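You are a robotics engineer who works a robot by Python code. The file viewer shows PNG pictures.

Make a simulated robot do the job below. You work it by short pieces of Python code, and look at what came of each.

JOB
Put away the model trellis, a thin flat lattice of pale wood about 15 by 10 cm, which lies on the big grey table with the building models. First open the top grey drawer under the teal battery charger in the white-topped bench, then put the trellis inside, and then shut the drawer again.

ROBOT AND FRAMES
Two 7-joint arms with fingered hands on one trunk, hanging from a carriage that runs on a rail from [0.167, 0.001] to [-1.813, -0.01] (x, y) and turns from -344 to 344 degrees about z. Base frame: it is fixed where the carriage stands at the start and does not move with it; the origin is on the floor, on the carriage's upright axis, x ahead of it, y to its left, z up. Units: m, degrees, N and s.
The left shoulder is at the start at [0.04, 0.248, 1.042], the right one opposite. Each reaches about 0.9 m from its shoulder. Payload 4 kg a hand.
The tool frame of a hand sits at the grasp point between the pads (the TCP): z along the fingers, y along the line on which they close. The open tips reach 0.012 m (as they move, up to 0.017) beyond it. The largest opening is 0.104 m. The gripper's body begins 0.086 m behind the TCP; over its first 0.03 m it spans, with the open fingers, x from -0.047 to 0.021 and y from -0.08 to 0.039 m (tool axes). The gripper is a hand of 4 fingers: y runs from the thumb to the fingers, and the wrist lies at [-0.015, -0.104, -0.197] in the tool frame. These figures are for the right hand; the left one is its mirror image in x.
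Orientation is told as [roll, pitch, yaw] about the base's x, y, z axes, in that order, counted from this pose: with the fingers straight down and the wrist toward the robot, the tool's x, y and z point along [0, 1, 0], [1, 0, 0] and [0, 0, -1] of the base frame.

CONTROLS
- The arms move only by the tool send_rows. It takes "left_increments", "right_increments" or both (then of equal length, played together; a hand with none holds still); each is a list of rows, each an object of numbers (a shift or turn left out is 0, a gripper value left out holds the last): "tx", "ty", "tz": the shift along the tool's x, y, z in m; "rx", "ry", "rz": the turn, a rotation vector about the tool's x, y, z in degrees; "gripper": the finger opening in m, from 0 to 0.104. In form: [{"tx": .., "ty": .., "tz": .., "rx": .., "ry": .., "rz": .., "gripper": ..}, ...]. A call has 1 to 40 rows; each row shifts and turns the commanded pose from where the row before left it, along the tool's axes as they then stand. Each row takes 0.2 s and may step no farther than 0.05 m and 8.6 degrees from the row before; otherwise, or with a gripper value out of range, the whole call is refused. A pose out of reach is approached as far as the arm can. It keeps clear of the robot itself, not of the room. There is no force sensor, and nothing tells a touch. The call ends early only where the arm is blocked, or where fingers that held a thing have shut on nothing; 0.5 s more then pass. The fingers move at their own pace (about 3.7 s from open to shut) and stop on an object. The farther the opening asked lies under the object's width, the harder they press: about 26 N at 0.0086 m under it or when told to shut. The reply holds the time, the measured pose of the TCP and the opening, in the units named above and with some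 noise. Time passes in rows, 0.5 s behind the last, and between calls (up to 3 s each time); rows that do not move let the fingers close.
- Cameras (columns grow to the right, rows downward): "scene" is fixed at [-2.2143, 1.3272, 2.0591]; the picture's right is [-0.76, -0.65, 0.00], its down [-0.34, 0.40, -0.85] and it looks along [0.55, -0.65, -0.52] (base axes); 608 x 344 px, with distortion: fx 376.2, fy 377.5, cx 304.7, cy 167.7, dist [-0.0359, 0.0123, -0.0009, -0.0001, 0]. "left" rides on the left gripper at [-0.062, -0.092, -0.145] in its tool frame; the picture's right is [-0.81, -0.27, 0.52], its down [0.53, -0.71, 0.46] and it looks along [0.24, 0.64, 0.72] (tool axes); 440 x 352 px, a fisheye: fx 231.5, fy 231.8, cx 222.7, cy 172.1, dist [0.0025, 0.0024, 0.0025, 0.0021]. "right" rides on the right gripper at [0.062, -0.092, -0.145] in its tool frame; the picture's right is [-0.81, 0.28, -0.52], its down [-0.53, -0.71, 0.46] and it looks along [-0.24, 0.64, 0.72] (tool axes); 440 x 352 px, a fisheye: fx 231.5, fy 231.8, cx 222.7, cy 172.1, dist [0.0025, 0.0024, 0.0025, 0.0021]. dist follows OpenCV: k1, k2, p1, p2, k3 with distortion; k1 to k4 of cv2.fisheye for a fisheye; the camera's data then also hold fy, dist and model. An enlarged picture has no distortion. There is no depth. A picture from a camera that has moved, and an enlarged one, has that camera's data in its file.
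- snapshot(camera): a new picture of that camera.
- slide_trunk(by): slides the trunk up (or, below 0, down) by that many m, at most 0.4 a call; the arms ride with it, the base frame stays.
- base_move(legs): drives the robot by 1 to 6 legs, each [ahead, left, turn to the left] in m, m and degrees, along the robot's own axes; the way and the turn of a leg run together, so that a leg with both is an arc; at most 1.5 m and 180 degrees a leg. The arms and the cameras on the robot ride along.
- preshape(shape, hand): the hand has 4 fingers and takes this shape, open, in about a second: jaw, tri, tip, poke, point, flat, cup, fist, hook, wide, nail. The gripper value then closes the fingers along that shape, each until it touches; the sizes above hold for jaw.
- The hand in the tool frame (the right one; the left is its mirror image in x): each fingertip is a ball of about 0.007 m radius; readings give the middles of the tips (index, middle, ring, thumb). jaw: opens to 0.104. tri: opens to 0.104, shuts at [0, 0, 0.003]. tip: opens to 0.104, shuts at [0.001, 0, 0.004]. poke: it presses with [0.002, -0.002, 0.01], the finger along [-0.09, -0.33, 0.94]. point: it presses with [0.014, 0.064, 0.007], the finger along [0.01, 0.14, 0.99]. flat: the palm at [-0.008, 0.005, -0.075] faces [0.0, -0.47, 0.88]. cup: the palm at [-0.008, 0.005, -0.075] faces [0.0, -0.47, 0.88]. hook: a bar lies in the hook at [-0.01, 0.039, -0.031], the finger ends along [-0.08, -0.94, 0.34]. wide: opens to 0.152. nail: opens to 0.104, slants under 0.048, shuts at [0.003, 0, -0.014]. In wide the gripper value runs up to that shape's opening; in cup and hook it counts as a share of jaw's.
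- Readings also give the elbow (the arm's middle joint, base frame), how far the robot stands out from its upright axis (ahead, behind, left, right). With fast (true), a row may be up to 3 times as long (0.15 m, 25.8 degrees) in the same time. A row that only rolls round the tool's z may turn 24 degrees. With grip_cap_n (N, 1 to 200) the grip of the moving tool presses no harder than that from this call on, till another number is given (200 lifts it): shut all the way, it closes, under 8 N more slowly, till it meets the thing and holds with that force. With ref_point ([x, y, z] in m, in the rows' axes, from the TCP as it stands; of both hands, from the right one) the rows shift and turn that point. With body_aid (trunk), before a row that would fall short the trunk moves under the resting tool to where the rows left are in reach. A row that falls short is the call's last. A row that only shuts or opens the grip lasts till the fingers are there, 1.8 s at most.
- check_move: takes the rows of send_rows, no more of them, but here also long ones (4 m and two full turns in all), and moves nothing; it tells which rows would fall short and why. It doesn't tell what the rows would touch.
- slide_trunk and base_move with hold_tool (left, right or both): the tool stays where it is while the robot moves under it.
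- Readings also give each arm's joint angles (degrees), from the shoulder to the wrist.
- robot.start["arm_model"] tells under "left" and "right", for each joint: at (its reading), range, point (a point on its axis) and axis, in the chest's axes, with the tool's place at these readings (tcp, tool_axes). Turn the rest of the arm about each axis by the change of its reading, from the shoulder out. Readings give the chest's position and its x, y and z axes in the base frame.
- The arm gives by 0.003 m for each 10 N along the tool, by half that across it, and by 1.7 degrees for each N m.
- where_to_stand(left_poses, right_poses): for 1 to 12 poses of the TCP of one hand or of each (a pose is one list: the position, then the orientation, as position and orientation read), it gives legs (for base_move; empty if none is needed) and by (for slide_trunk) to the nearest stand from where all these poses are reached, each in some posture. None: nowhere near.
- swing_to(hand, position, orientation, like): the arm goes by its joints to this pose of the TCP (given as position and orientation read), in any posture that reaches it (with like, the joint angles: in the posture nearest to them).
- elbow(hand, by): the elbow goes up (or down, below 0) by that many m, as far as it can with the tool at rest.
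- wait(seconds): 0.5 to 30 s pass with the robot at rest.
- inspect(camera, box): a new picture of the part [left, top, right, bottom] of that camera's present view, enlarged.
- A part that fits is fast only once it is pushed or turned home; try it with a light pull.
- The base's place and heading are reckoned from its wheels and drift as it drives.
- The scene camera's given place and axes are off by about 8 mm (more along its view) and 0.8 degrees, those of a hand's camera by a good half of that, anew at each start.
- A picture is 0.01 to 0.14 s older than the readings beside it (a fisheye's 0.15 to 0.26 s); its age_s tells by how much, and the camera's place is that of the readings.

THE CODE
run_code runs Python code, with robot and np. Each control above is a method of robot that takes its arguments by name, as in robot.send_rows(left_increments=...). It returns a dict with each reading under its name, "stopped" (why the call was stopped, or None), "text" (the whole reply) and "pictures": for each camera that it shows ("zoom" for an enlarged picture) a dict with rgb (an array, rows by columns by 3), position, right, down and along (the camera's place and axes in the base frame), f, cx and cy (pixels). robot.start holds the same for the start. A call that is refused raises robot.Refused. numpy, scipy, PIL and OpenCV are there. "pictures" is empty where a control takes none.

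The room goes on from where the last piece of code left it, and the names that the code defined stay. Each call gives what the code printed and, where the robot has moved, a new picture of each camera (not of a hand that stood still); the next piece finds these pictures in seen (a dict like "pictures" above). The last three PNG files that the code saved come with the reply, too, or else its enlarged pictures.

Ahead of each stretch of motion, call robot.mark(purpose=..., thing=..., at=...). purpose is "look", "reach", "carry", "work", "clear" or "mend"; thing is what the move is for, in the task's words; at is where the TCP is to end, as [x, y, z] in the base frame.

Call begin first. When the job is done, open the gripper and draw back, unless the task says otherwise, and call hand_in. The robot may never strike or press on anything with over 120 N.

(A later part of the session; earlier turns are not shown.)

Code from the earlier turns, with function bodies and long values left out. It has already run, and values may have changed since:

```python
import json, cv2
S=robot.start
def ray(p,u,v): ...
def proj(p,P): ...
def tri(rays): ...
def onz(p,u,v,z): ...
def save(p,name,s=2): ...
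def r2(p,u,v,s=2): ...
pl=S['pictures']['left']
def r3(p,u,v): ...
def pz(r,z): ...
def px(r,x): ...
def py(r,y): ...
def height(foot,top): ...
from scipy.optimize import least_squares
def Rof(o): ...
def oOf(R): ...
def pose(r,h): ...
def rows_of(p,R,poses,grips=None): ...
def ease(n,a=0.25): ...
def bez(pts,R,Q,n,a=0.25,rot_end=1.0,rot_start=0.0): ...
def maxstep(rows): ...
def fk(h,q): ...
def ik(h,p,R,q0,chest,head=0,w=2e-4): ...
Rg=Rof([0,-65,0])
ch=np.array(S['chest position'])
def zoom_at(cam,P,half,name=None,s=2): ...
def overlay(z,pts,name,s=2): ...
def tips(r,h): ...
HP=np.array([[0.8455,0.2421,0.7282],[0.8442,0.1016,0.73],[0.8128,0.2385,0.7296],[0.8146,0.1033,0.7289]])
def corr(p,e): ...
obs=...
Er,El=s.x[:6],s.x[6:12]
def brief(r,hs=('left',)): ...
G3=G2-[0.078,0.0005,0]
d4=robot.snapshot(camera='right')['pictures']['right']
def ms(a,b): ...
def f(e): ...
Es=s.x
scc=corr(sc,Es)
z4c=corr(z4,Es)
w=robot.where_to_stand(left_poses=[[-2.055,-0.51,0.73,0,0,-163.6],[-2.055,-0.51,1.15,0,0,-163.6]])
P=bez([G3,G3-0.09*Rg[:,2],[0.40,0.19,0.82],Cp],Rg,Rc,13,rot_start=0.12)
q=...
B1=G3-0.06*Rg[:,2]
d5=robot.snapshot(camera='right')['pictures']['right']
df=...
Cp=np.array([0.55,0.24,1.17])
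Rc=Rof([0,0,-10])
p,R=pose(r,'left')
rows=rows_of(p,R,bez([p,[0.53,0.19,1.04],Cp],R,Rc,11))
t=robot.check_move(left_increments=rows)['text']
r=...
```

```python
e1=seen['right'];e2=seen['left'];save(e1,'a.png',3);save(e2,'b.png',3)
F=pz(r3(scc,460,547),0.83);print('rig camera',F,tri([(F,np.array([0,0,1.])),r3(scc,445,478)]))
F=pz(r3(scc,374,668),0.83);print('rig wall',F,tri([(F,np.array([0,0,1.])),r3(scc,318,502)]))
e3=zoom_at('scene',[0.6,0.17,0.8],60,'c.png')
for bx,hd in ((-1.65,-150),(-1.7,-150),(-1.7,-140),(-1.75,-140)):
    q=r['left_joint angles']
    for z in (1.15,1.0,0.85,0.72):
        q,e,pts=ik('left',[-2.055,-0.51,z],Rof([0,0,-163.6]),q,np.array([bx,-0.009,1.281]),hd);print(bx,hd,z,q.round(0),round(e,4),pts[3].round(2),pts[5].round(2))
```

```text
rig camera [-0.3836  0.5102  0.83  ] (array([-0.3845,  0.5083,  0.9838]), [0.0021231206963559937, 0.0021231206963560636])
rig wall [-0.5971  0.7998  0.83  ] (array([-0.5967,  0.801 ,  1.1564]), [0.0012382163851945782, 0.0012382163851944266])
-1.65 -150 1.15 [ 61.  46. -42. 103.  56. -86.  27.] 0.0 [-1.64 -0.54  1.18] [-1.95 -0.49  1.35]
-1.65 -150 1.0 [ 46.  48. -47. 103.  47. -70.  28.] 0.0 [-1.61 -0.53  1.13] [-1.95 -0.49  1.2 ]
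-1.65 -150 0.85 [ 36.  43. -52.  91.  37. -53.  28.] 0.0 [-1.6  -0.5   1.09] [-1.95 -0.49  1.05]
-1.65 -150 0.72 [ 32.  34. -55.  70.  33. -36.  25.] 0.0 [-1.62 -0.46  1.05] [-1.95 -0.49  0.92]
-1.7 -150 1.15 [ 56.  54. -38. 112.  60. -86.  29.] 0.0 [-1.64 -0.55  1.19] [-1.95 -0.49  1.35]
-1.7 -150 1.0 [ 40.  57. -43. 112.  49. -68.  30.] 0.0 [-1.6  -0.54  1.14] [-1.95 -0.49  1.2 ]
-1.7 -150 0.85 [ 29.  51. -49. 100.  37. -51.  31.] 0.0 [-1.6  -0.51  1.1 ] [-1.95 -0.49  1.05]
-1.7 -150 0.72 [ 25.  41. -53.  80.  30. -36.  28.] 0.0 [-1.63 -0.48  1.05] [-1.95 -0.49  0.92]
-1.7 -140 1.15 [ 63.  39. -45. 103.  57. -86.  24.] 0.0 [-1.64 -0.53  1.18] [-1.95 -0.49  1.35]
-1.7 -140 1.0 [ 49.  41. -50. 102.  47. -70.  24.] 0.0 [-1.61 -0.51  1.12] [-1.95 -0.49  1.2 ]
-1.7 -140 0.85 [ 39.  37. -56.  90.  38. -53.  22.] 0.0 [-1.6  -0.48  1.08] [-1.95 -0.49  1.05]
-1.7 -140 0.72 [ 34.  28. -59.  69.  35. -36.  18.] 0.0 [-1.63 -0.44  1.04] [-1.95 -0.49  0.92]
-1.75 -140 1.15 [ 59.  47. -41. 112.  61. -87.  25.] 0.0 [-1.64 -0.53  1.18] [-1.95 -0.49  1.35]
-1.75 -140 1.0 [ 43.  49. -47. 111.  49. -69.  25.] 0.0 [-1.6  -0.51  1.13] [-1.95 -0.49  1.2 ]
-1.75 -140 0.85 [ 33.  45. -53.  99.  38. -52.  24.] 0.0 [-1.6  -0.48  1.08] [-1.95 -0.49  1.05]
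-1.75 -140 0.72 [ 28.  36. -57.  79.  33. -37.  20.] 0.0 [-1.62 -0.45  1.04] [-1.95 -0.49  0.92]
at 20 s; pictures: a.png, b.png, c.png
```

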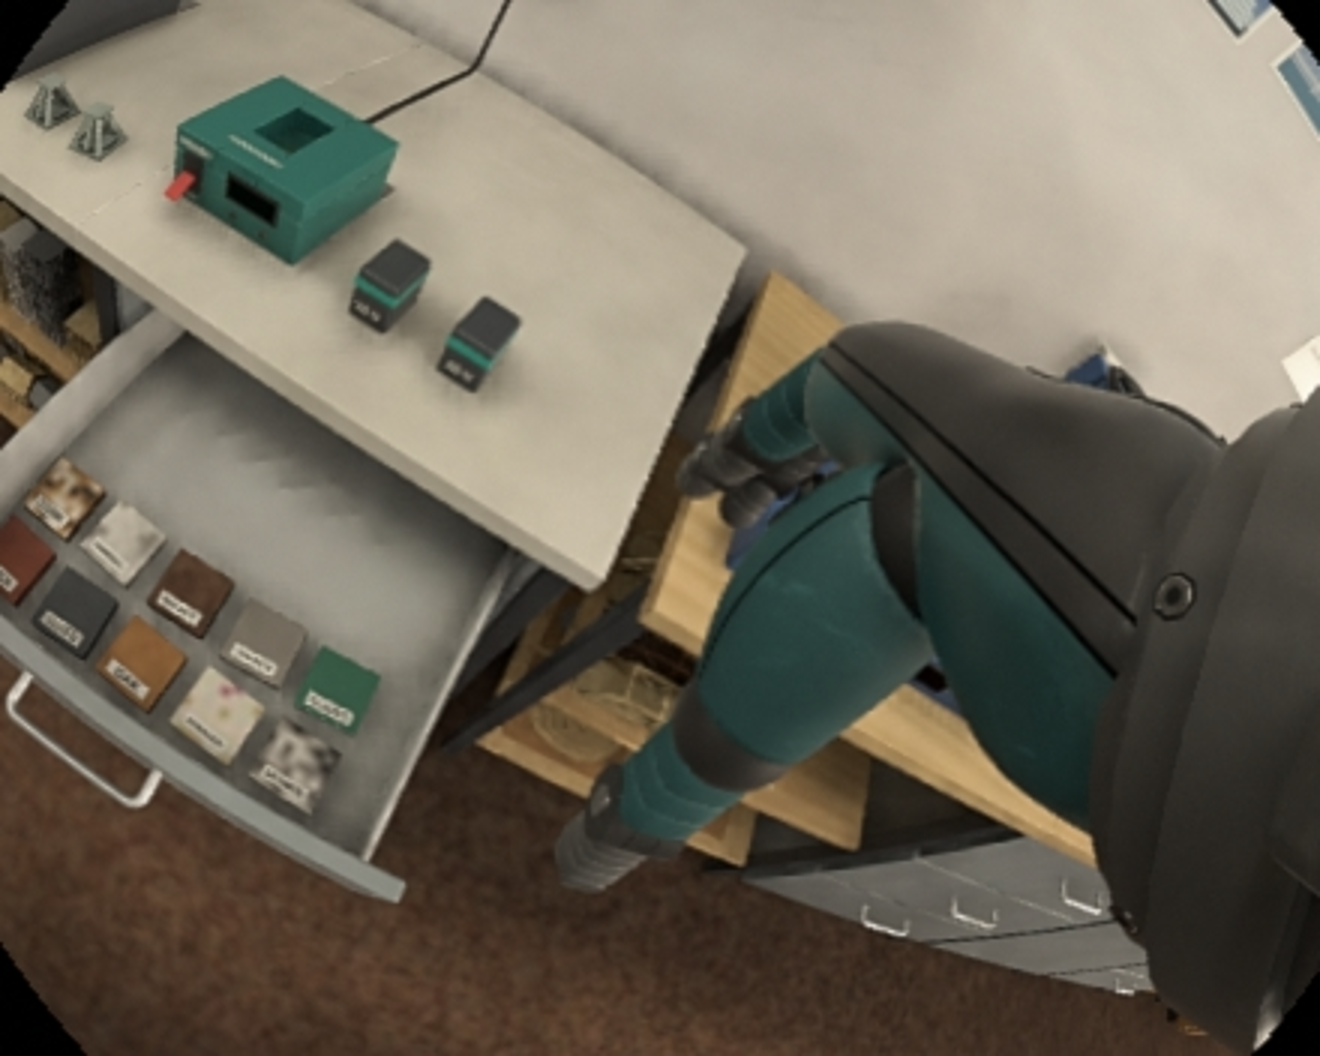

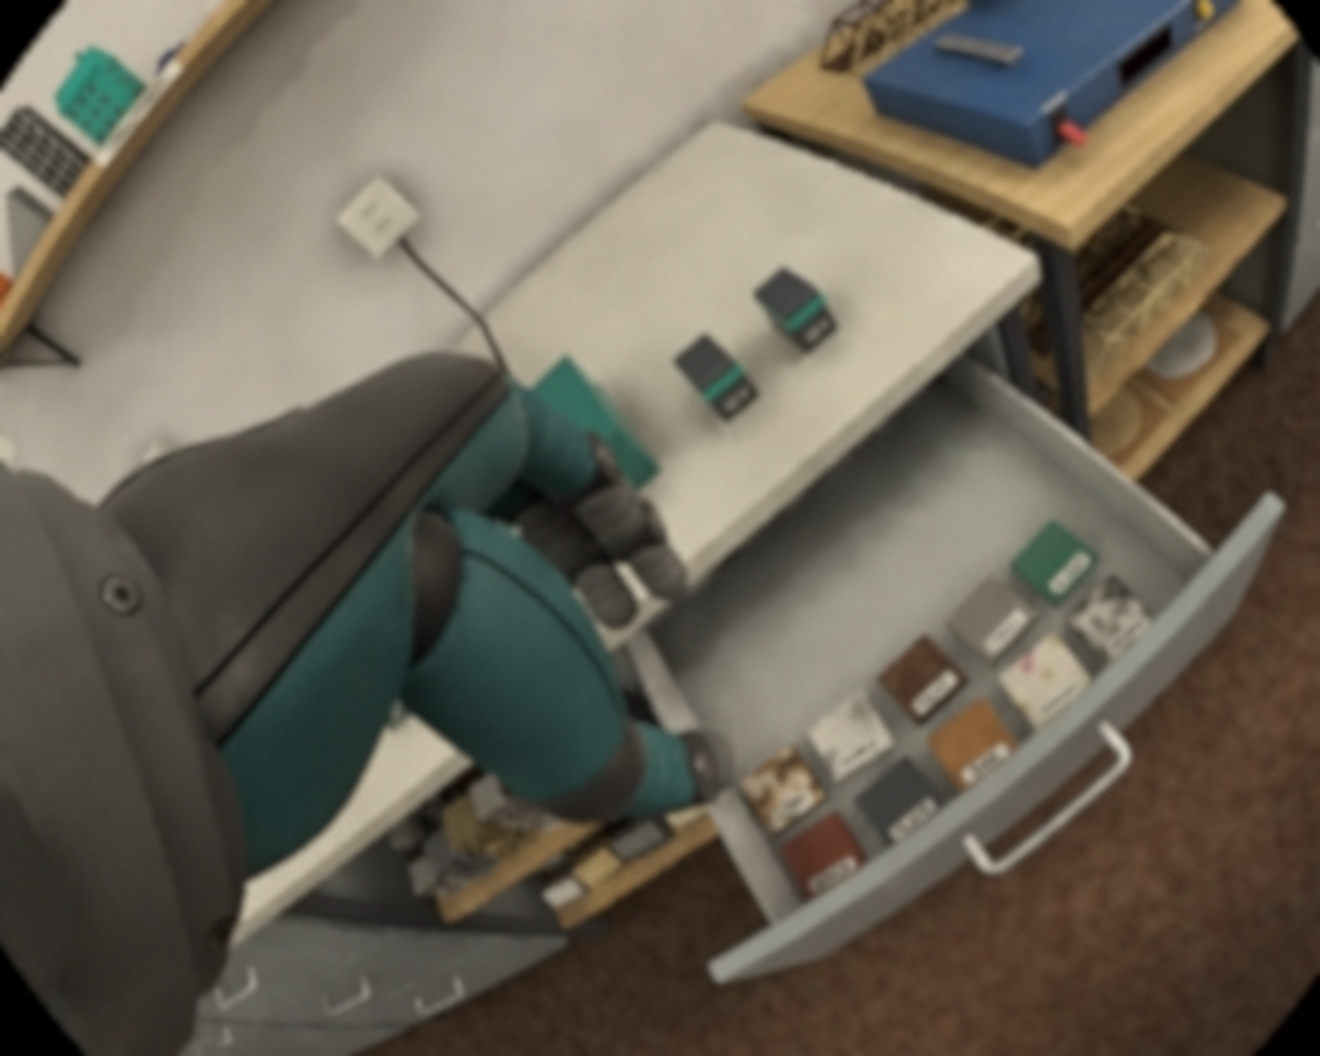

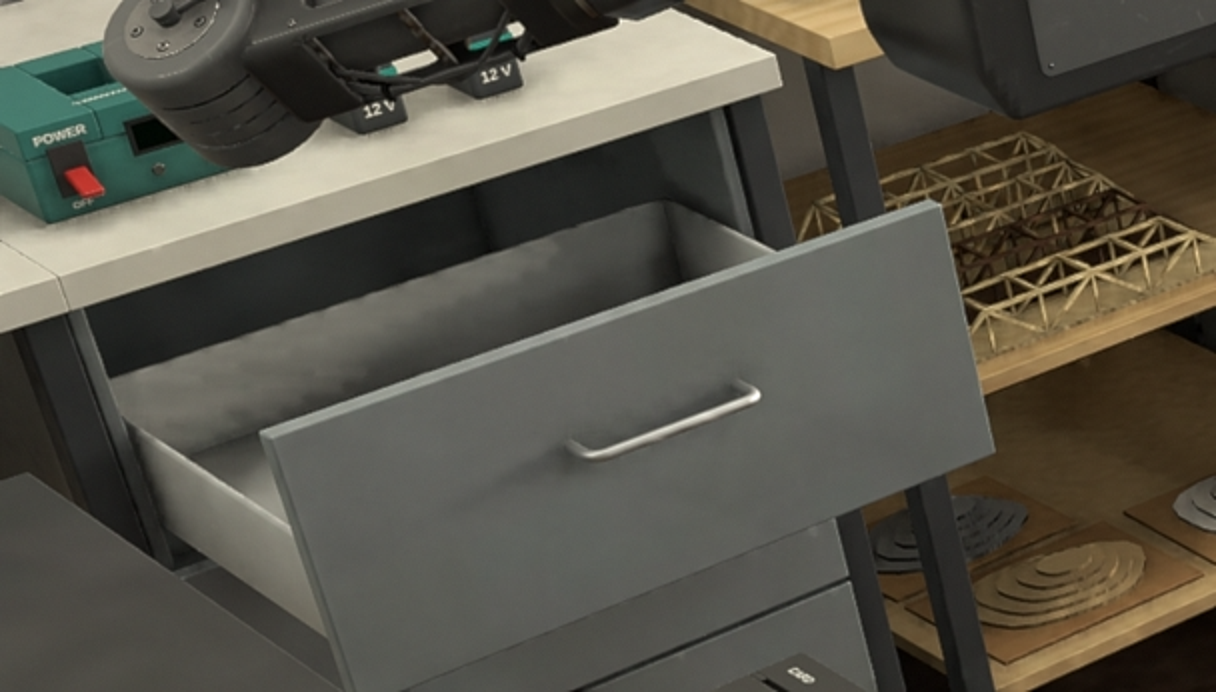

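```python
e1c,e2c=corr(e1,Er),corr(e2,El)
K={}
for n,a,b in [('bench corner',(603,580),(1038,260)),('front corner R',(398,902),(1285,508)),('footL',(29,675),(970,842)),('footR',(157,772),(1106,730)),('greenBL',(324,644),(1011,566)),('walnutBL',(185,547),(877,680)),('bat',(473,393),(834,325))]:
    K[n]=tri([r3(e1c,*a),r3(e2c,*b)]);print(n,K[n])
robot.mark(purpose='reach',thing='model trellis',at=[-2.04,-0.49,1.17])
r=robot.base_move(legs=[[-1.0,-0.0055,-60]]);print(r['text'])
```

```text
bench corner (array([ 0.8268, -0.1445,  0.8572]), [0.0011287374029873398, 0.0011287374029875575])
front corner R (array([ 0.5248, -0.1095,  0.8085]), [0.0012207332265213536, 0.001220733226521311])
footL (array([0.5215, 0.2398, 0.7238]), [0.0010189705293364771, 0.0010189705293367154])
footR (array([0.5207, 0.099 , 0.7276]), [0.0019906952838511212, 0.001990695283851164])
greenBL (array([0.7285, 0.0405, 0.6272]), [0.0015047368385412117, 0.001504736838541323])
walnutBL (array([0.7339, 0.2266, 0.6173]), [0.0011915394971542808, 0.0011915394971545358])
bat (array([0.9198, 0.0363, 0.8663]), [0.0031051809007622377, 0.0031051809007623214])
time_s: 25.7
left_position: [-0.3688, -0.3695, 1.1709]
left_orientation: [0.0, -0.3, -70.9]
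left_grip_width: 0.0385
left_shape: jaw
left_fingertips: [[-0.0056, 0.0268, 0.0044], [0.0112, 0.027, 0.0041], [0.0265, 0.0281, -0.0004], [0.0003, -0.0279, 0.0031]]
left_joint angles: [58.9, 52.0, -38.4, 114.6, 58.3, -91.2, 35.0]
left_elbow: [-0.2972, 0.0269, 1.1939]
right_position: [-0.6238, -0.5647, 1.189]
right_orientation: [0.0, -0.1, -61.0]
right_grip_width: 0.1036
right_shape: jaw
right_fingertips: [[0.0065, 0.0582, 0.0027], [-0.0107, 0.059, 0.005], [-0.028, 0.06, -0.0001], [0.0009, -0.0594, 0.0028]]
right_joint angles: [97.1, 32.9, -82.9, 98.1, -116.0, 84.2, -115.1]
right_elbow: [-1.0339, -0.4848, 1.3221]
trunk travel left (down, up): [-0.404, 0.359]
robot x, y, heading: [-0.8433, -0.005, -60.8]
stands out: [0.674, 0.094, 0.576, 0.468]
chest position: [-0.8437, -0.0045, 1.2825]
chest axes: [[0.4848, -0.8747, 0.0], [0.8747, 0.4848, 0.0002], [-0.0002, -0.0001, 1.0]]
cut short: leg 1
at 26 s; pictures: scene, right, left
```

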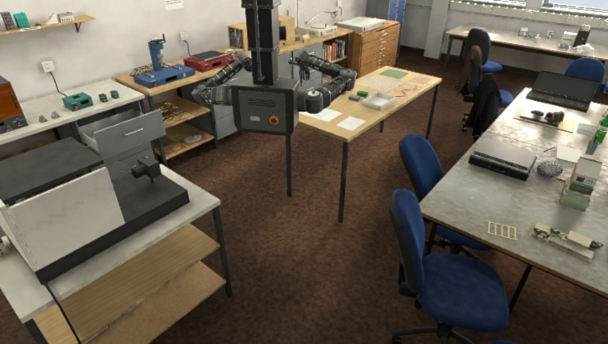

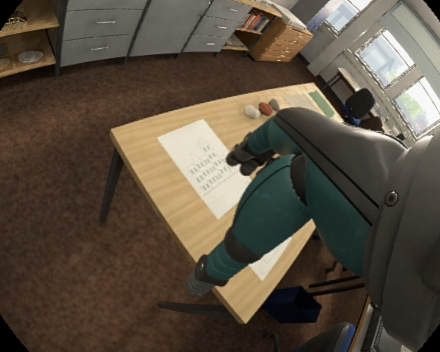

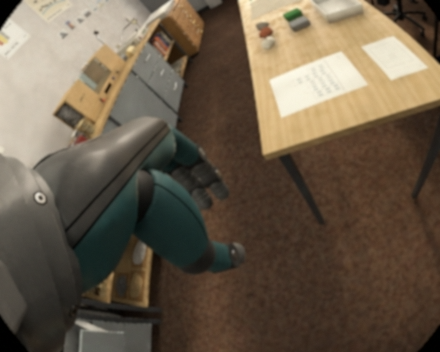

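```python
X,e=tri([r3(scc,1238,408),ray(corr(seen['right'],Er),330,332)]);print('chair2 top',X,e)
def leg_to(r,x,hd):
    x0,y0,h0=r['robot x, y, heading'];D=np.array([x-x0,(x-x0)*0.011/1.98]);th=np.radians(hd-h0);a=-np.radians(h0)-th/2
    v=np.array([[np.cos(a),-np.sin(a)],[np.sin(a),np.cos(a)]])@D/np.sinc(th/2/np.pi)
    return [float(v[0]),float(v[1]),float(hd-h0)]
L=leg_to(r,-1.67,-150);print(L)
if X[2]<1.06:
    r=robot.base_move(legs=[L]);print(r['text'])
    TC=np.array([-2.055,-0.51,0.72])
    t1=zoom_at('left',TC,45,'a.png');t2=zoom_at('right',TC,45,'b.png')
```

```text
chair2 top [-1.2714 -0.9567  0.821 ] [0.032118751028374776, 0.03211875102837481]
[0.2482886935991761, -0.8822329983180558, -89.2]
time_s: 30.7
left_position: [-2.0368, -0.4874, 1.1706]
left_orientation: [0.1, -0.3, -160.7]
left_grip_width: 0.0385
left_shape: jaw
left_fingertips: [[-0.0056, 0.0268, 0.0044], [0.0112, 0.027, 0.0041], [0.0265, 0.0281, -0.0004], [0.0003, -0.0279, 0.0031]]
left_joint angles: [58.9, 52.0, -38.4, 114.6, 58.3, -91.2, 35.0]
left_elbow: [-1.6415, -0.552, 1.1907]
right_position: [-2.2365, -0.2328, 1.1894]
right_orientation: [0.0, 0.1, -150.6]
right_grip_width: 0.1036
right_shape: jaw
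right_fingertips: [[0.0065, 0.0582, 0.0027], [-0.0107, 0.059, 0.005], [-0.028, 0.06, -0.0001], [0.0009, -0.0594, 0.0028]]
right_joint angles: [97.1, 32.9, -82.9, 98.0, -116.0, 84.2, -115.1]
right_elbow: [-2.1554, 0.1813, 1.3188]
trunk travel left (down, up): [-0.404, 0.359]
robot x, y, heading: [-1.6749, -0.0057, -150.8]
stands out: [0.674, 0.094, 0.576, 0.468]
chest position: [-1.6756, -0.0089, 1.2813]
chest axes: [[-0.8721, -0.4892, 0.0001], [0.4892, -0.8721, 0.0002], [-0.0001, 0.0002, 1.0]]
cut short: leg 1
at 31 s; pictures: scene, right, left, a.png, b.png
```

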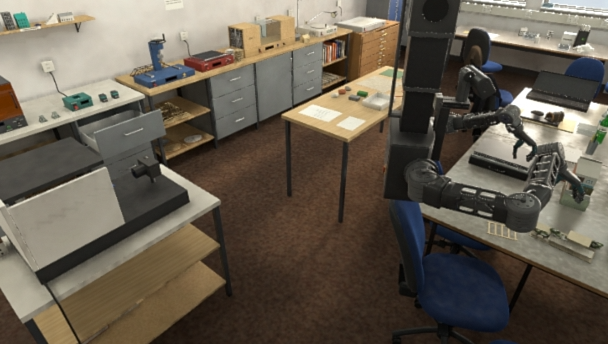

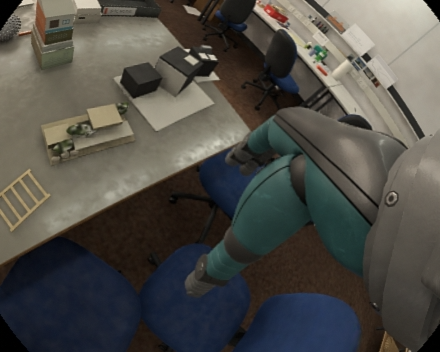

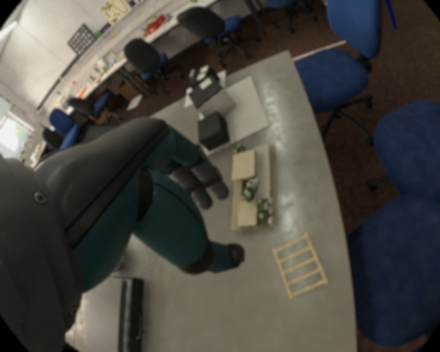

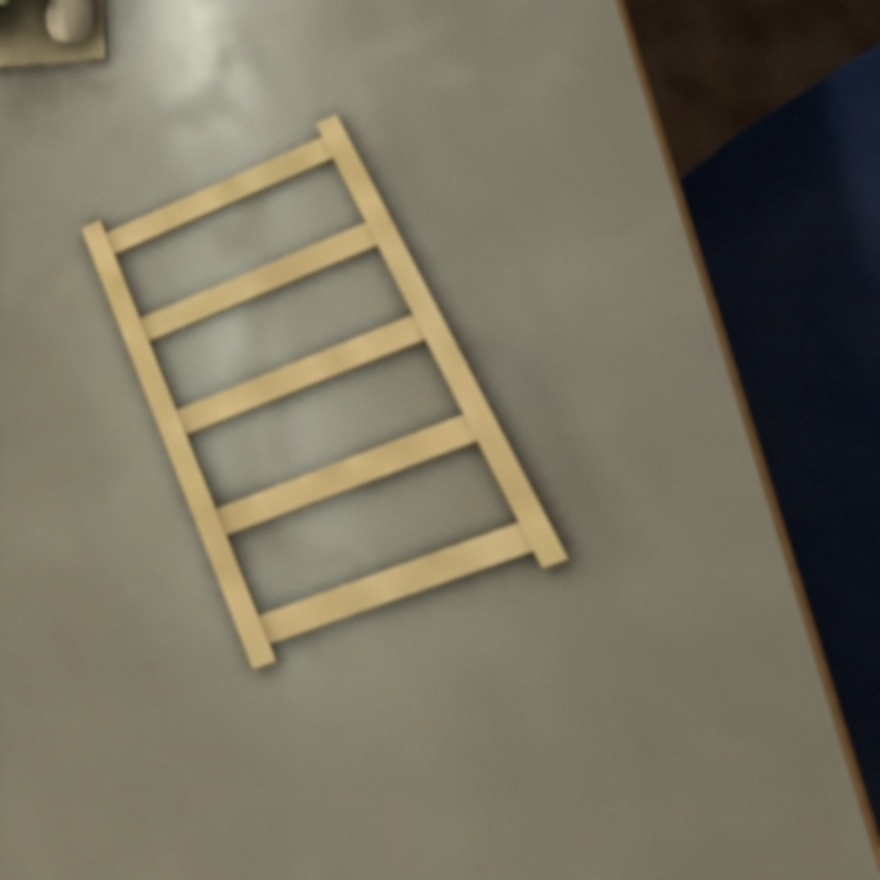

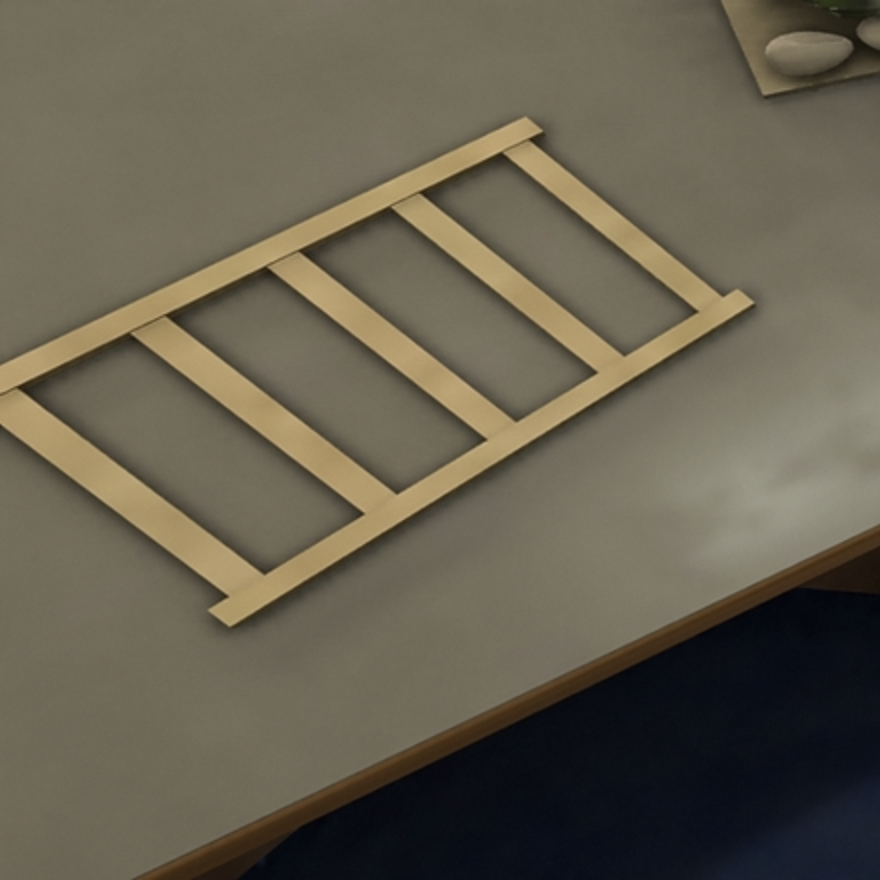

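```python
t1c,t2c=corr(t1,El),corr(t2,Er)
pairs={'FL':((82,228),(527,116)),'FR':((337,114),(755,303)),'NR':((569,558),(230,627)),'mid':((300,375),(387,342))}
for n,(a,b) in pairs.items(): print(n,tri([r2(t1c,*a),r2(t2c,*b)]),tri([r2(t1,*a),r2(t2,*b)])[0])
robot.mark(purpose='reach',thing='model trellis',at=[-2.05,-0.50,0.73])
r=robot.preshape(shape='nail',hand='left');brief(r)
print(robot.check_move(left_increments=[{'tz':0.01,'gripper':0.02}])['text'])
n1=zoom_at('scene',pose(r,'left')[0]+[0,0,0.04],45,'a.png')
```

```text
FL (array([-2.1227, -0.613 ,  0.6923]), [0.0011461429207835665, 0.001146142920783843]) [-2.12   -0.6168  0.6863]
FR (array([-2.1529, -0.5089,  0.6931]), [0.0011868048881465685, 0.0011868048881455077]) [-2.1506 -0.512   0.6864]
NR (array([-2.0065, -0.4656,  0.6932]), [0.0010011051770673859, 0.001001105177066685]) [-2.0027 -0.4683  0.6863]
mid (array([-2.0637, -0.5374,  0.6993]), [0.0004530770408465131, 0.00045307704084700836]) [-2.0605 -0.5407  0.6932]
stopped None t 31.6 base [-1.6751, -0.0057, -150.8] chest [-1.6759, -0.0087, 1.2813] out [0.674, 0.094, 0.575, 0.469]
left
  ('position', [-2.0372, -0.4871, 1.1704])
  ('orientation', [0.1, -0.3, -160.7])
  ('grip_width', 0.0991)
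  ('fingertips', [[-0.0011, 0.0577, 0.0013], [0.0087, -0.0029, -0.0442], [0.025, -0.0068, -0.0521], [-0.0008, -0.0592, 0.0019]])
  ('joint angles', [58.9, 52.1, -38.4, 114.7, 58.3, -91.2, 35.0])
  ('elbow', [-1.6415, -0.552, 1.1907])
every row is in reach
left fingertips at the last pose, as now bent (base frame): [[-2.093, -0.505, 1.16], [-2.032, -0.494, 1.206], [-2.023, -0.507, 1.213], [-1.982, -0.467, 1.159]]
at 32 s; pictures: scene, left, a.png
```

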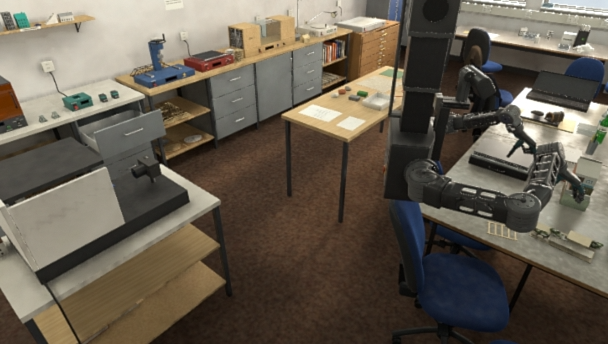

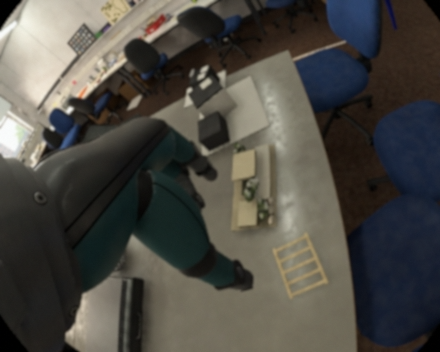

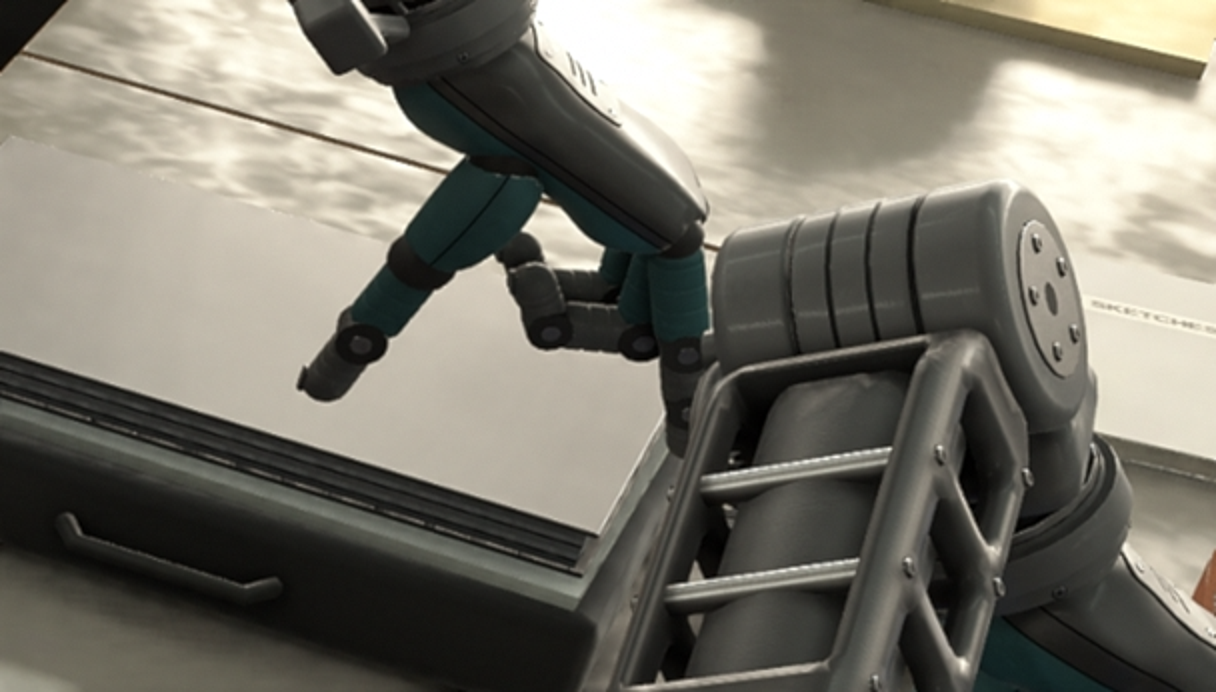

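```python
p,R=pose(r,'left');Rt=Rof([0,0,-163.6]);A1=np.array([-2.064,-0.538,0.745])
rows=rows_of(p,R,bez([p,A1+[0,0,0.15],A1],R,Rt,15,a=0.3),0.02);print(maxstep(rows))
t=robot.check_move(left_increments=rows+[{'tz':0.07}])['text'];print(t)
if t.startswith('every row'):
    robot.mark(purpose='reach',thing='model trellis',at=[-2.064,-0.538,0.69])
    r=robot.send_rows(left_increments=rows);brief(r)
    TC=np.array([-2.064,-0.538,0.70])
    u1=zoom_at('left',TC,85,'a.png');u2=zoom_at('right',TC+[0,0,0.03],40,'b.png');u3=zoom_at('scene',TC+[0,0,0.03],30,'c.png')
```

```text
(np.float64(0.03657294930029464), np.float64(0.2481760217603457))
every row is in reach
left fingertips at the last pose, as now bent (base frame): [[-2.12, -0.553, 0.674], [-2.059, -0.545, 0.721], [-2.051, -0.559, 0.728], [-2.008, -0.52, 0.674]]
stopped None t 35.1 base [-1.6751, -0.0057, -150.8] chest [-1.6758, -0.0087, 1.2815] out [0.674, 0.094, 0.516, 0.469]
left
  ('position', [-2.064, -0.5379, 0.7466])
  ('orientation', [0.1, 0.1, -163.6])
  ('grip_width', 0.0196)
  ('fingertips', [[-0.0035, 0.0169, -0.0135], [0.009, -0.0035, -0.0474], [0.025, -0.0076, -0.055], [-0.0023, -0.0178, -0.015]])
  ('joint angles', [30.4, 39.3, -51.9, 75.2, 36.8, -38.0, 21.5])
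  ('elbow', [-1.629, -0.4827, 1.0629])
at 35 s; pictures: scene, left, a.png, b.png, c.png
```

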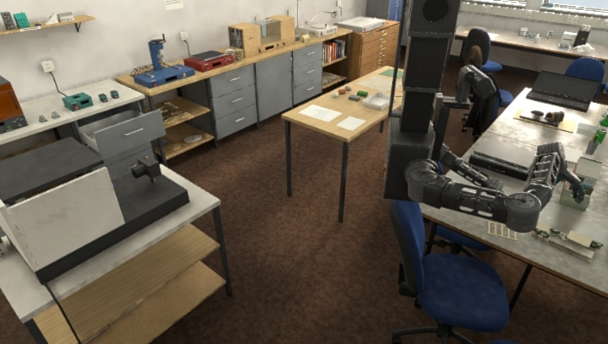

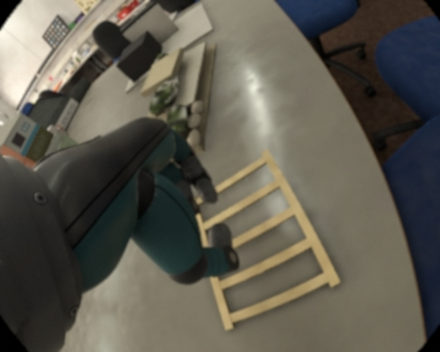

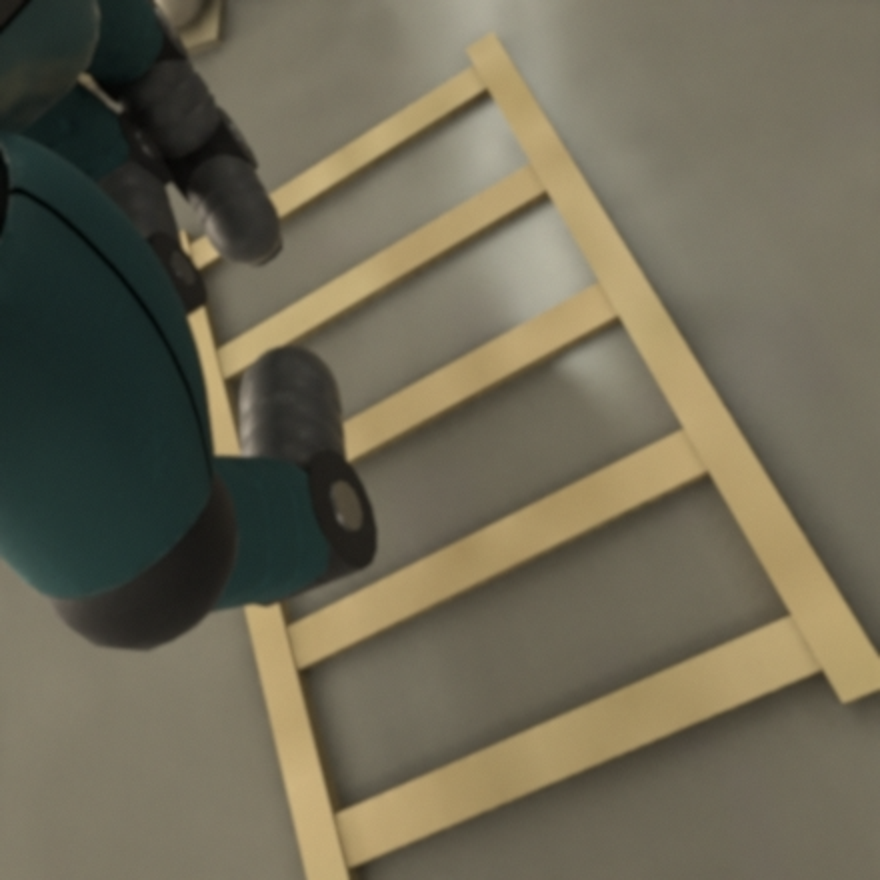

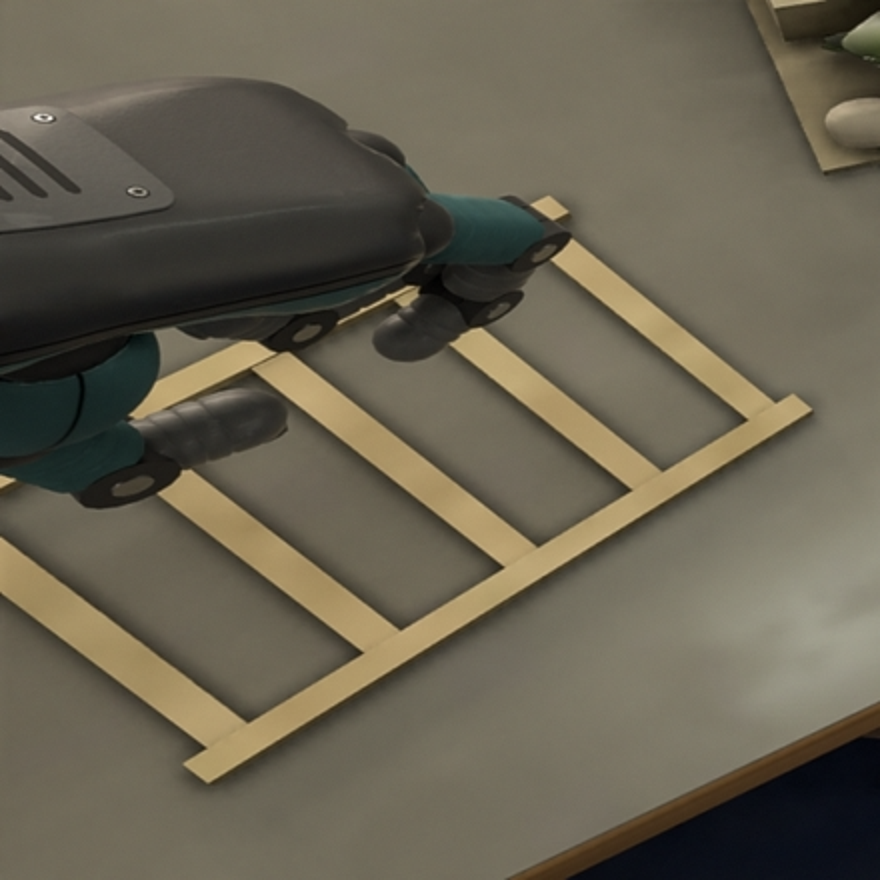

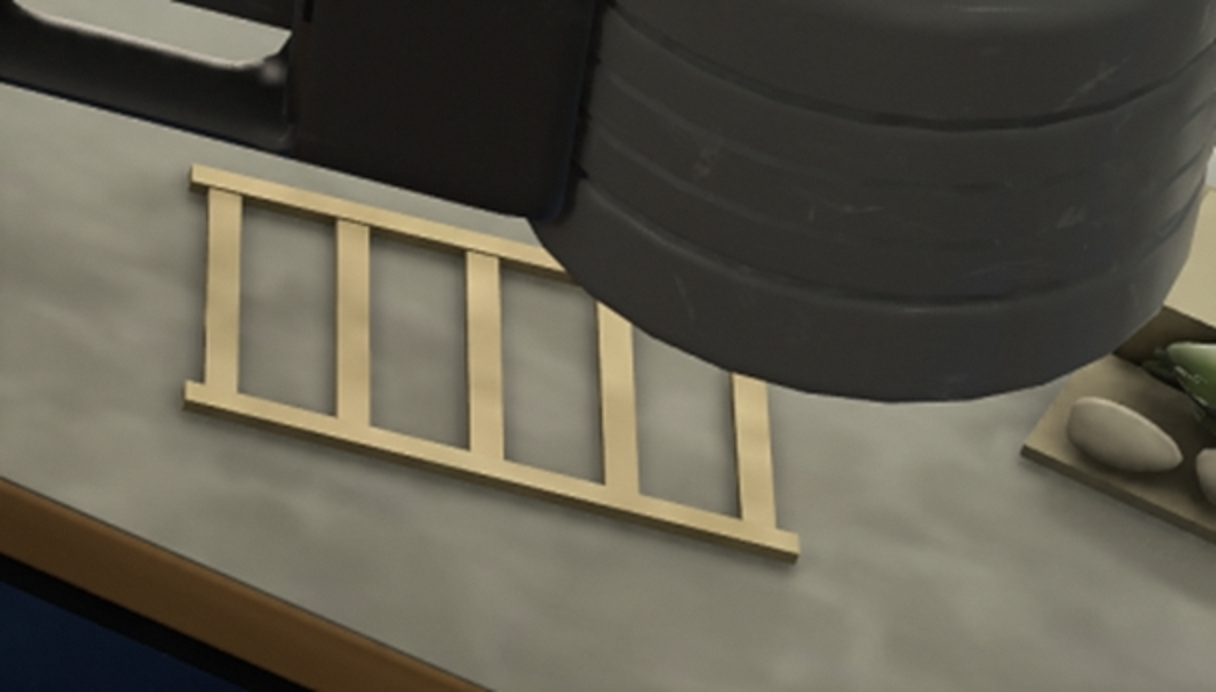

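```python
T=tips(r,'left')
obsT=[('l',u1,494,31,0),('l',u1,466,50,1),('l',u1,844,703,2),('l',u1,610,300,3),('l',u1,342,841,4),
('r',u2,813,410,0),('r',u2,793,393,1),('r',u2,184,765,2),('r',u2,522,557,3),
('l',t1,337,114,0),('l',t1,317,124,1),('l',t1,541,568,2),('l',t1,421,326,3),('l',t1,265,630,4),
('l',u1,247,229,T[0]),('l',u1,291,396,T[3]),('r',u2,398,339,T[0]),('r',u2,262,412,T[3])]
allobs=obsT+[(c,p_,u,v,k+5 if isinstance(k,int) else k) for c,p_,u,v,k in obs]
def f(x,ob):
    E={'r':x[:6],'l':x[6:12]};X=x[12:].reshape(-1,3);res=[]
    for c,p_,u,v,k in ob:
        o,d=r2(corr(p_,E[c]),u,v);Q=X[k] if isinstance(k,int) else k
        sg=0.0005+0.002*np.linalg.norm(Q-o)
        res+=list(np.cross(Q-o,d)/sg)
    for e in E.values(): res+=list(e[:3]/0.3)+list(e[3:]/2.5)
    return np.array(res)
for ob,x0 in ((obsT,np.tile(TC,5)),(allobs,np.r_[np.tile(TC,5),HP.ravel()])):
    s=least_squares(f,np.r_[np.zeros(12),x0],args=(ob,));print(s.x[:12],'\n',s.x[12:].reshape(-1,3),s.cost)
Er,El=s.x[:6],s.x[6:12];zt=s.x[12:].reshape(-1,3)[:5,2].mean();print(zt)
u1c=corr(u1,El)
a=pz(r2(u1c,610,300),zt);b=pz(r2(u1c,352,439),zt);c=pz(r2(u1c,294,647),zt);d=pz(r2(u1c,695,448),zt)
print(a,b,c,d,'rung len',np.linalg.norm(c-d),'yaw',np.degrees(np.arctan2(*(c-d)[1::-1]))-90,'width',np.linalg.norm(pz(r2(u1c,600,283),zt)-pz(r2(u1c,620,316),zt)),'pitch',np.linalg.norm(a-d))
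M=a+(c-d)/2;print('mid',M,'tips mid',(T[0]+T[3])/2)
print(pz(r2(corr(u2,Er),392,456),zt))
A=pz(r2(z4c,993,604),zt);print('thick',tri([(A,np.array([0,0,1.])),r2(z4c,990,617)])[0]-A)
```

```text
[-0.1073 -0.0368 -0.0972  0.051   0.88   -0.4455  0.0956  0.3516 -0.1235
 -1.0514 -4.5557  0.1836] 
 [[-2.1493 -0.503   0.7038]
 [-2.1469 -0.511   0.7036]
 [-2.0029 -0.469   0.7007]
 [-2.0749 -0.49    0.7019]
 [-1.9862 -0.5586  0.7006]] 6.467897851350973
[-0.2152 -0.066   0.0481  1.0078  1.0622  0.1281  0.0494  0.2233 -0.336
 -0.9421 -3.7477  1.1276] 
 [[-2.15   -0.5043  0.7018]
 [-2.1476 -0.5123  0.7016]
 [-2.0031 -0.4696  0.6999]
 [-2.0753 -0.4911  0.6998]
 [-1.986  -0.5591  0.6996]
 [ 0.8453  0.2393  0.7301]
 [ 0.8442  0.0993  0.7321]
 [ 0.8125  0.2357  0.7318]
 [ 0.8159  0.1006  0.7296]] 12.615002657661051
0.7005594334363142
[-2.0749 -0.4908  0.7006] [-2.0573 -0.5517  0.7006] [-2.018  -0.5678  0.7006] [-2.0437 -0.4816  0.7006] rung len 0.08987801571696248 yaw -163.3492690817531 width 0.008215922967681758 pitch 0.03250299924214207
mid [-2.062  -0.5339  0.7006] tips mid [-2.0644 -0.535   0.7608]
[-2.0619 -0.5354  0.7006]
thick [-0.0002 -0.     -0.0035]
at 35 s; pictures: none, as the robot has not moved
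```

```python
def avg(h='left',n=6):
    rs=[robot.snapshot(camera=h) for _ in range(n)]
    if h+'_position' in rs[0]: A=np.array([x[h+'_position'] for x in rs])
    else:
        R=pose(r,h)[1];A=np.array([x['pictures'][h]['position']-R@CAM for x in rs])
    return A.mean(0),A.std(0)
p0,R_=pose(S,'left');CAM=R_.T@(pl['position']-p0)
p,sd=avg();print(p,sd,CAM)
R=pose(r,'left')[1]
Gt=np.array([-2.062,-0.5342,0.690])-Rt@[-0.003,-0.0003,0]
rows=rows_of(p,R,bez([p,[Gt[0],Gt[1],0.725],[Gt[0],Gt[1],0.71],Gt],R,Rt,7,a=0.45))
robot.mark(purpose='reach',thing='model trellis',at=Gt.tolist())
r=robot.send_rows(left_increments=rows);brief(r);print(Gt,avg())
v1=zoom_at('left',TC,45,'a.png');v2=zoom_at('right',TC,22,'b.png');v3=zoom_at('scene',TC+[0,0,0.0],18,'c.png')
```

```text
[-2.0641 -0.5374  0.7469] [0. 0. 0.] [-0.0618 -0.0923 -0.1443]
stopped None t 37.0 base [-1.6751, -0.0057, -150.8] chest [-1.676, -0.0092, 1.2811] out [0.675, 0.094, 0.492, 0.468]
left
  ('position', [-2.0644, -0.5379, 0.6958])
  ('orientation', [-0.1, -0.5, -163.5])
  ('grip_width', 0.0201)
  ('fingertips', [[-0.0031, 0.0162, -0.0147], [0.009, -0.0035, -0.0474], [0.025, -0.0076, -0.055], [-0.0022, -0.0169, -0.0159]])
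  ('joint angles', [31.0, 34.8, -55.0, 64.6, 37.3, -30.2, 19.4])
  ('elbow', [-1.6506, -0.4627, 1.0486])
[-2.0614 -0.5372  0.69  ] (array([-2.066 , -0.5383,  0.6959]), array([0., 0., 0.]))
at 37 s; pictures: scene, left, a.png, b.png, c.png
```

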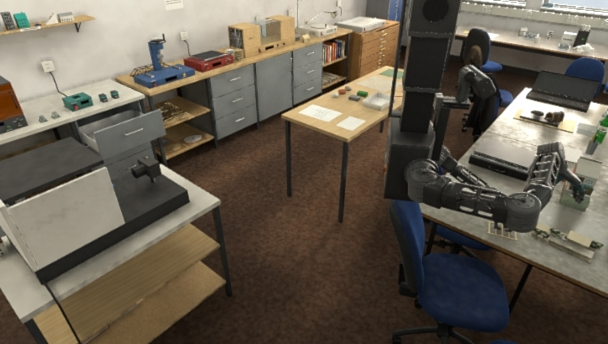

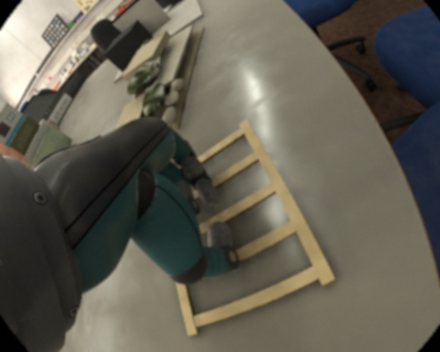

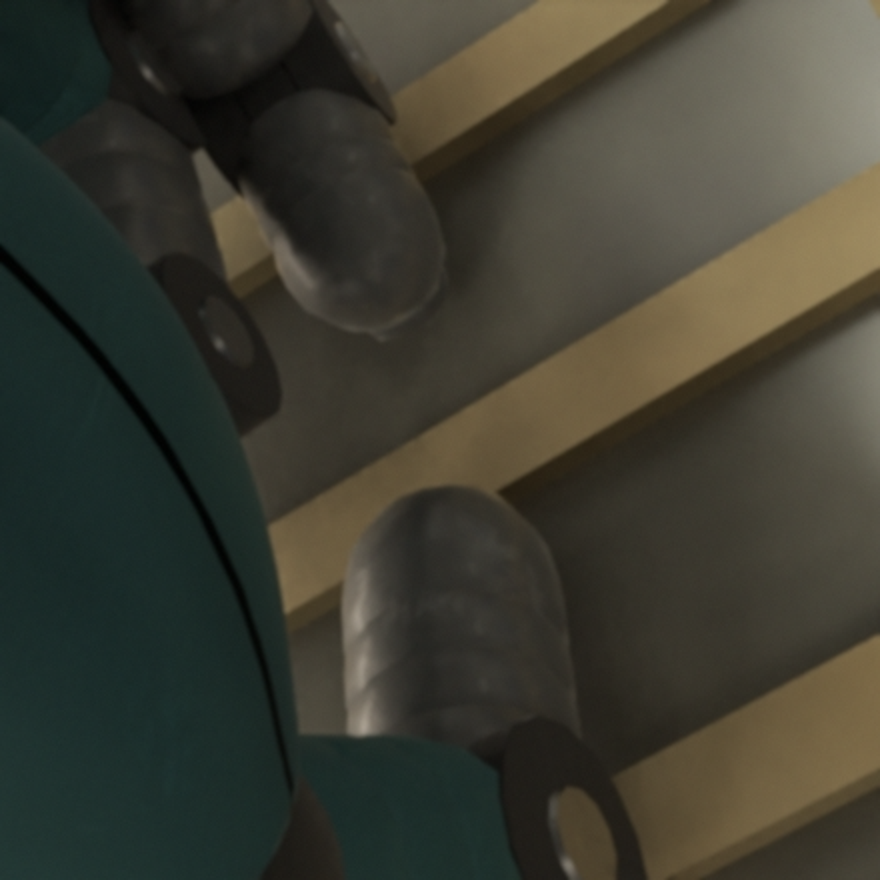

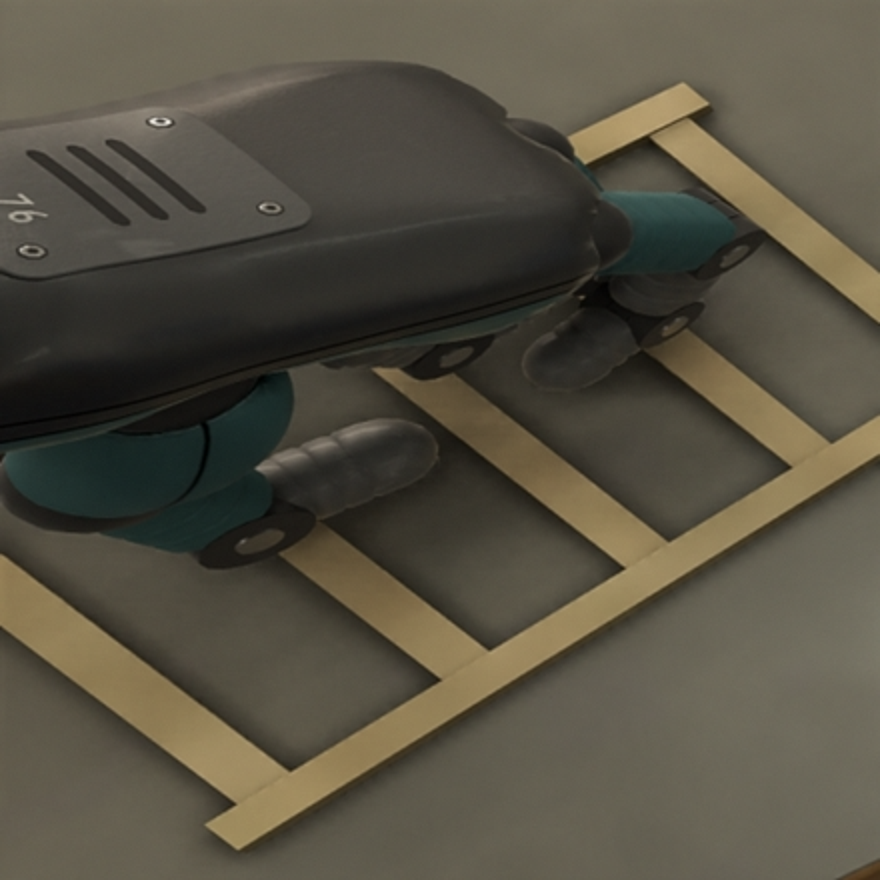

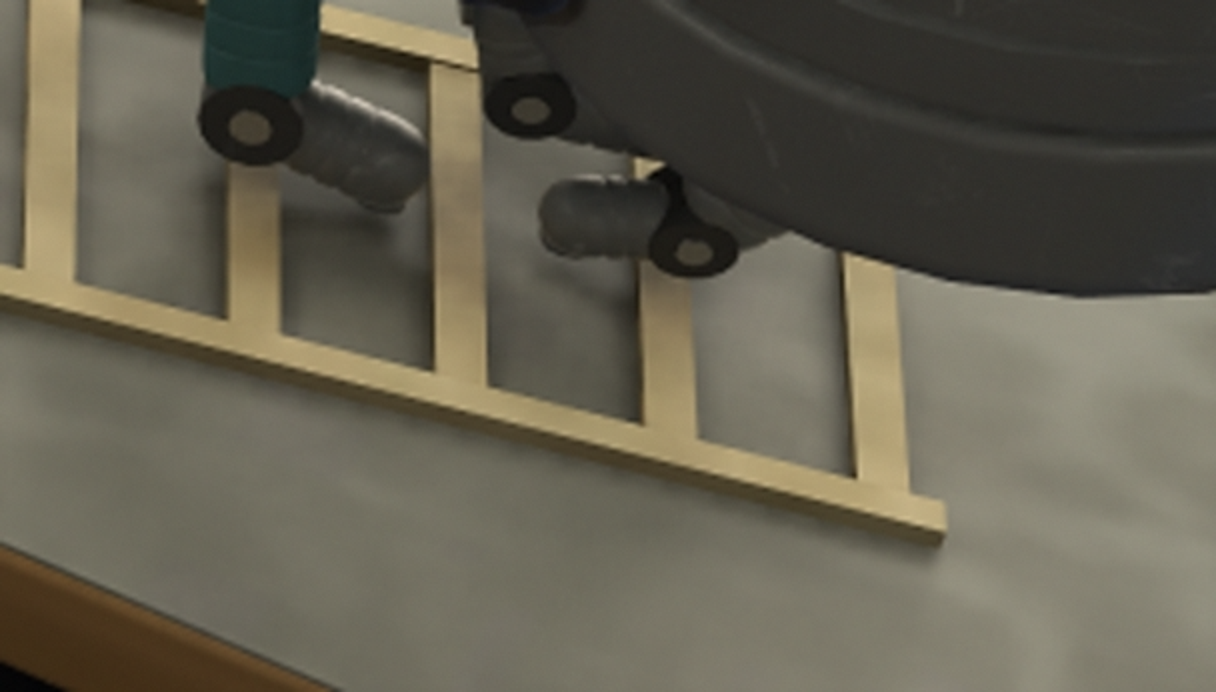

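```python
v4=zoom_at('left',TC+Rt@[-0.015,0,0],60,'a.png')
ref=np.array([-2.0749,-0.4908,0.7006])
def align(p_,u,v,X):
    o,d=r2(p_,u,v);q=dict(p_);q['position']=np.array(p_['position'])+(X-(o+d*((X-o)@d)));return q
v3a=align(corr(v3,Es),461,379,ref);v2a=align(corr(v2,Er),647,555,ref);v1c=corr(v1,El)
print('rung edges by left',[Rt.T@(pz(r2(v1c,*q),ref[2])-M) for q in ((700,268),(740,345),(300,508),(310,601))])
for n,a,b,c in (('index',(580,214),(558,357),(364,255)),('thumb',(386,165),(402,455),(450,588)),('inail',(562,255),(545,388),(385,340))):
    for rs in ([r2(v3a,*a),r2(v2a,*b)],[r2(v3a,*a),r2(v2a,*b),r2(v1c,*c)]):
        X,e=tri(rs);print(n,Rt.T@(X-M),np.round(e,4))
print(Rt.T@(tips(r,'left')[0]-M),Rt.T@(tips(r,'left')[3]-M))
```

```text
rung edges by left [array([-0.0229,  0.0074, -0.    ]), array([-0.0234, -0.0006, -0.    ]), array([ 0.0174,  0.0072, -0.    ]), array([ 0.0185, -0.0011, -0.    ])]
index [ 0.0035  0.0182 -0.005 ] [0.0004 0.0004]
index [ 0.0008  0.0182 -0.0086] [0.0014 0.0011 0.0013]
thumb [-0.0005 -0.0129 -0.008 ] [0.0006 0.0006]
thumb [ 0.0005 -0.0124 -0.0082] [0.0011 0.0012 0.0019]
inail [0.0014 0.015  0.0024] [0.0027 0.0027]
inail [0.0028 0.0157 0.0016] [0.0029 0.0035 0.0034]
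[ 0.0001  0.0195 -0.0101] [ 0.001  -0.0136 -0.011 ]
at 37 s; pictures: a.png
```

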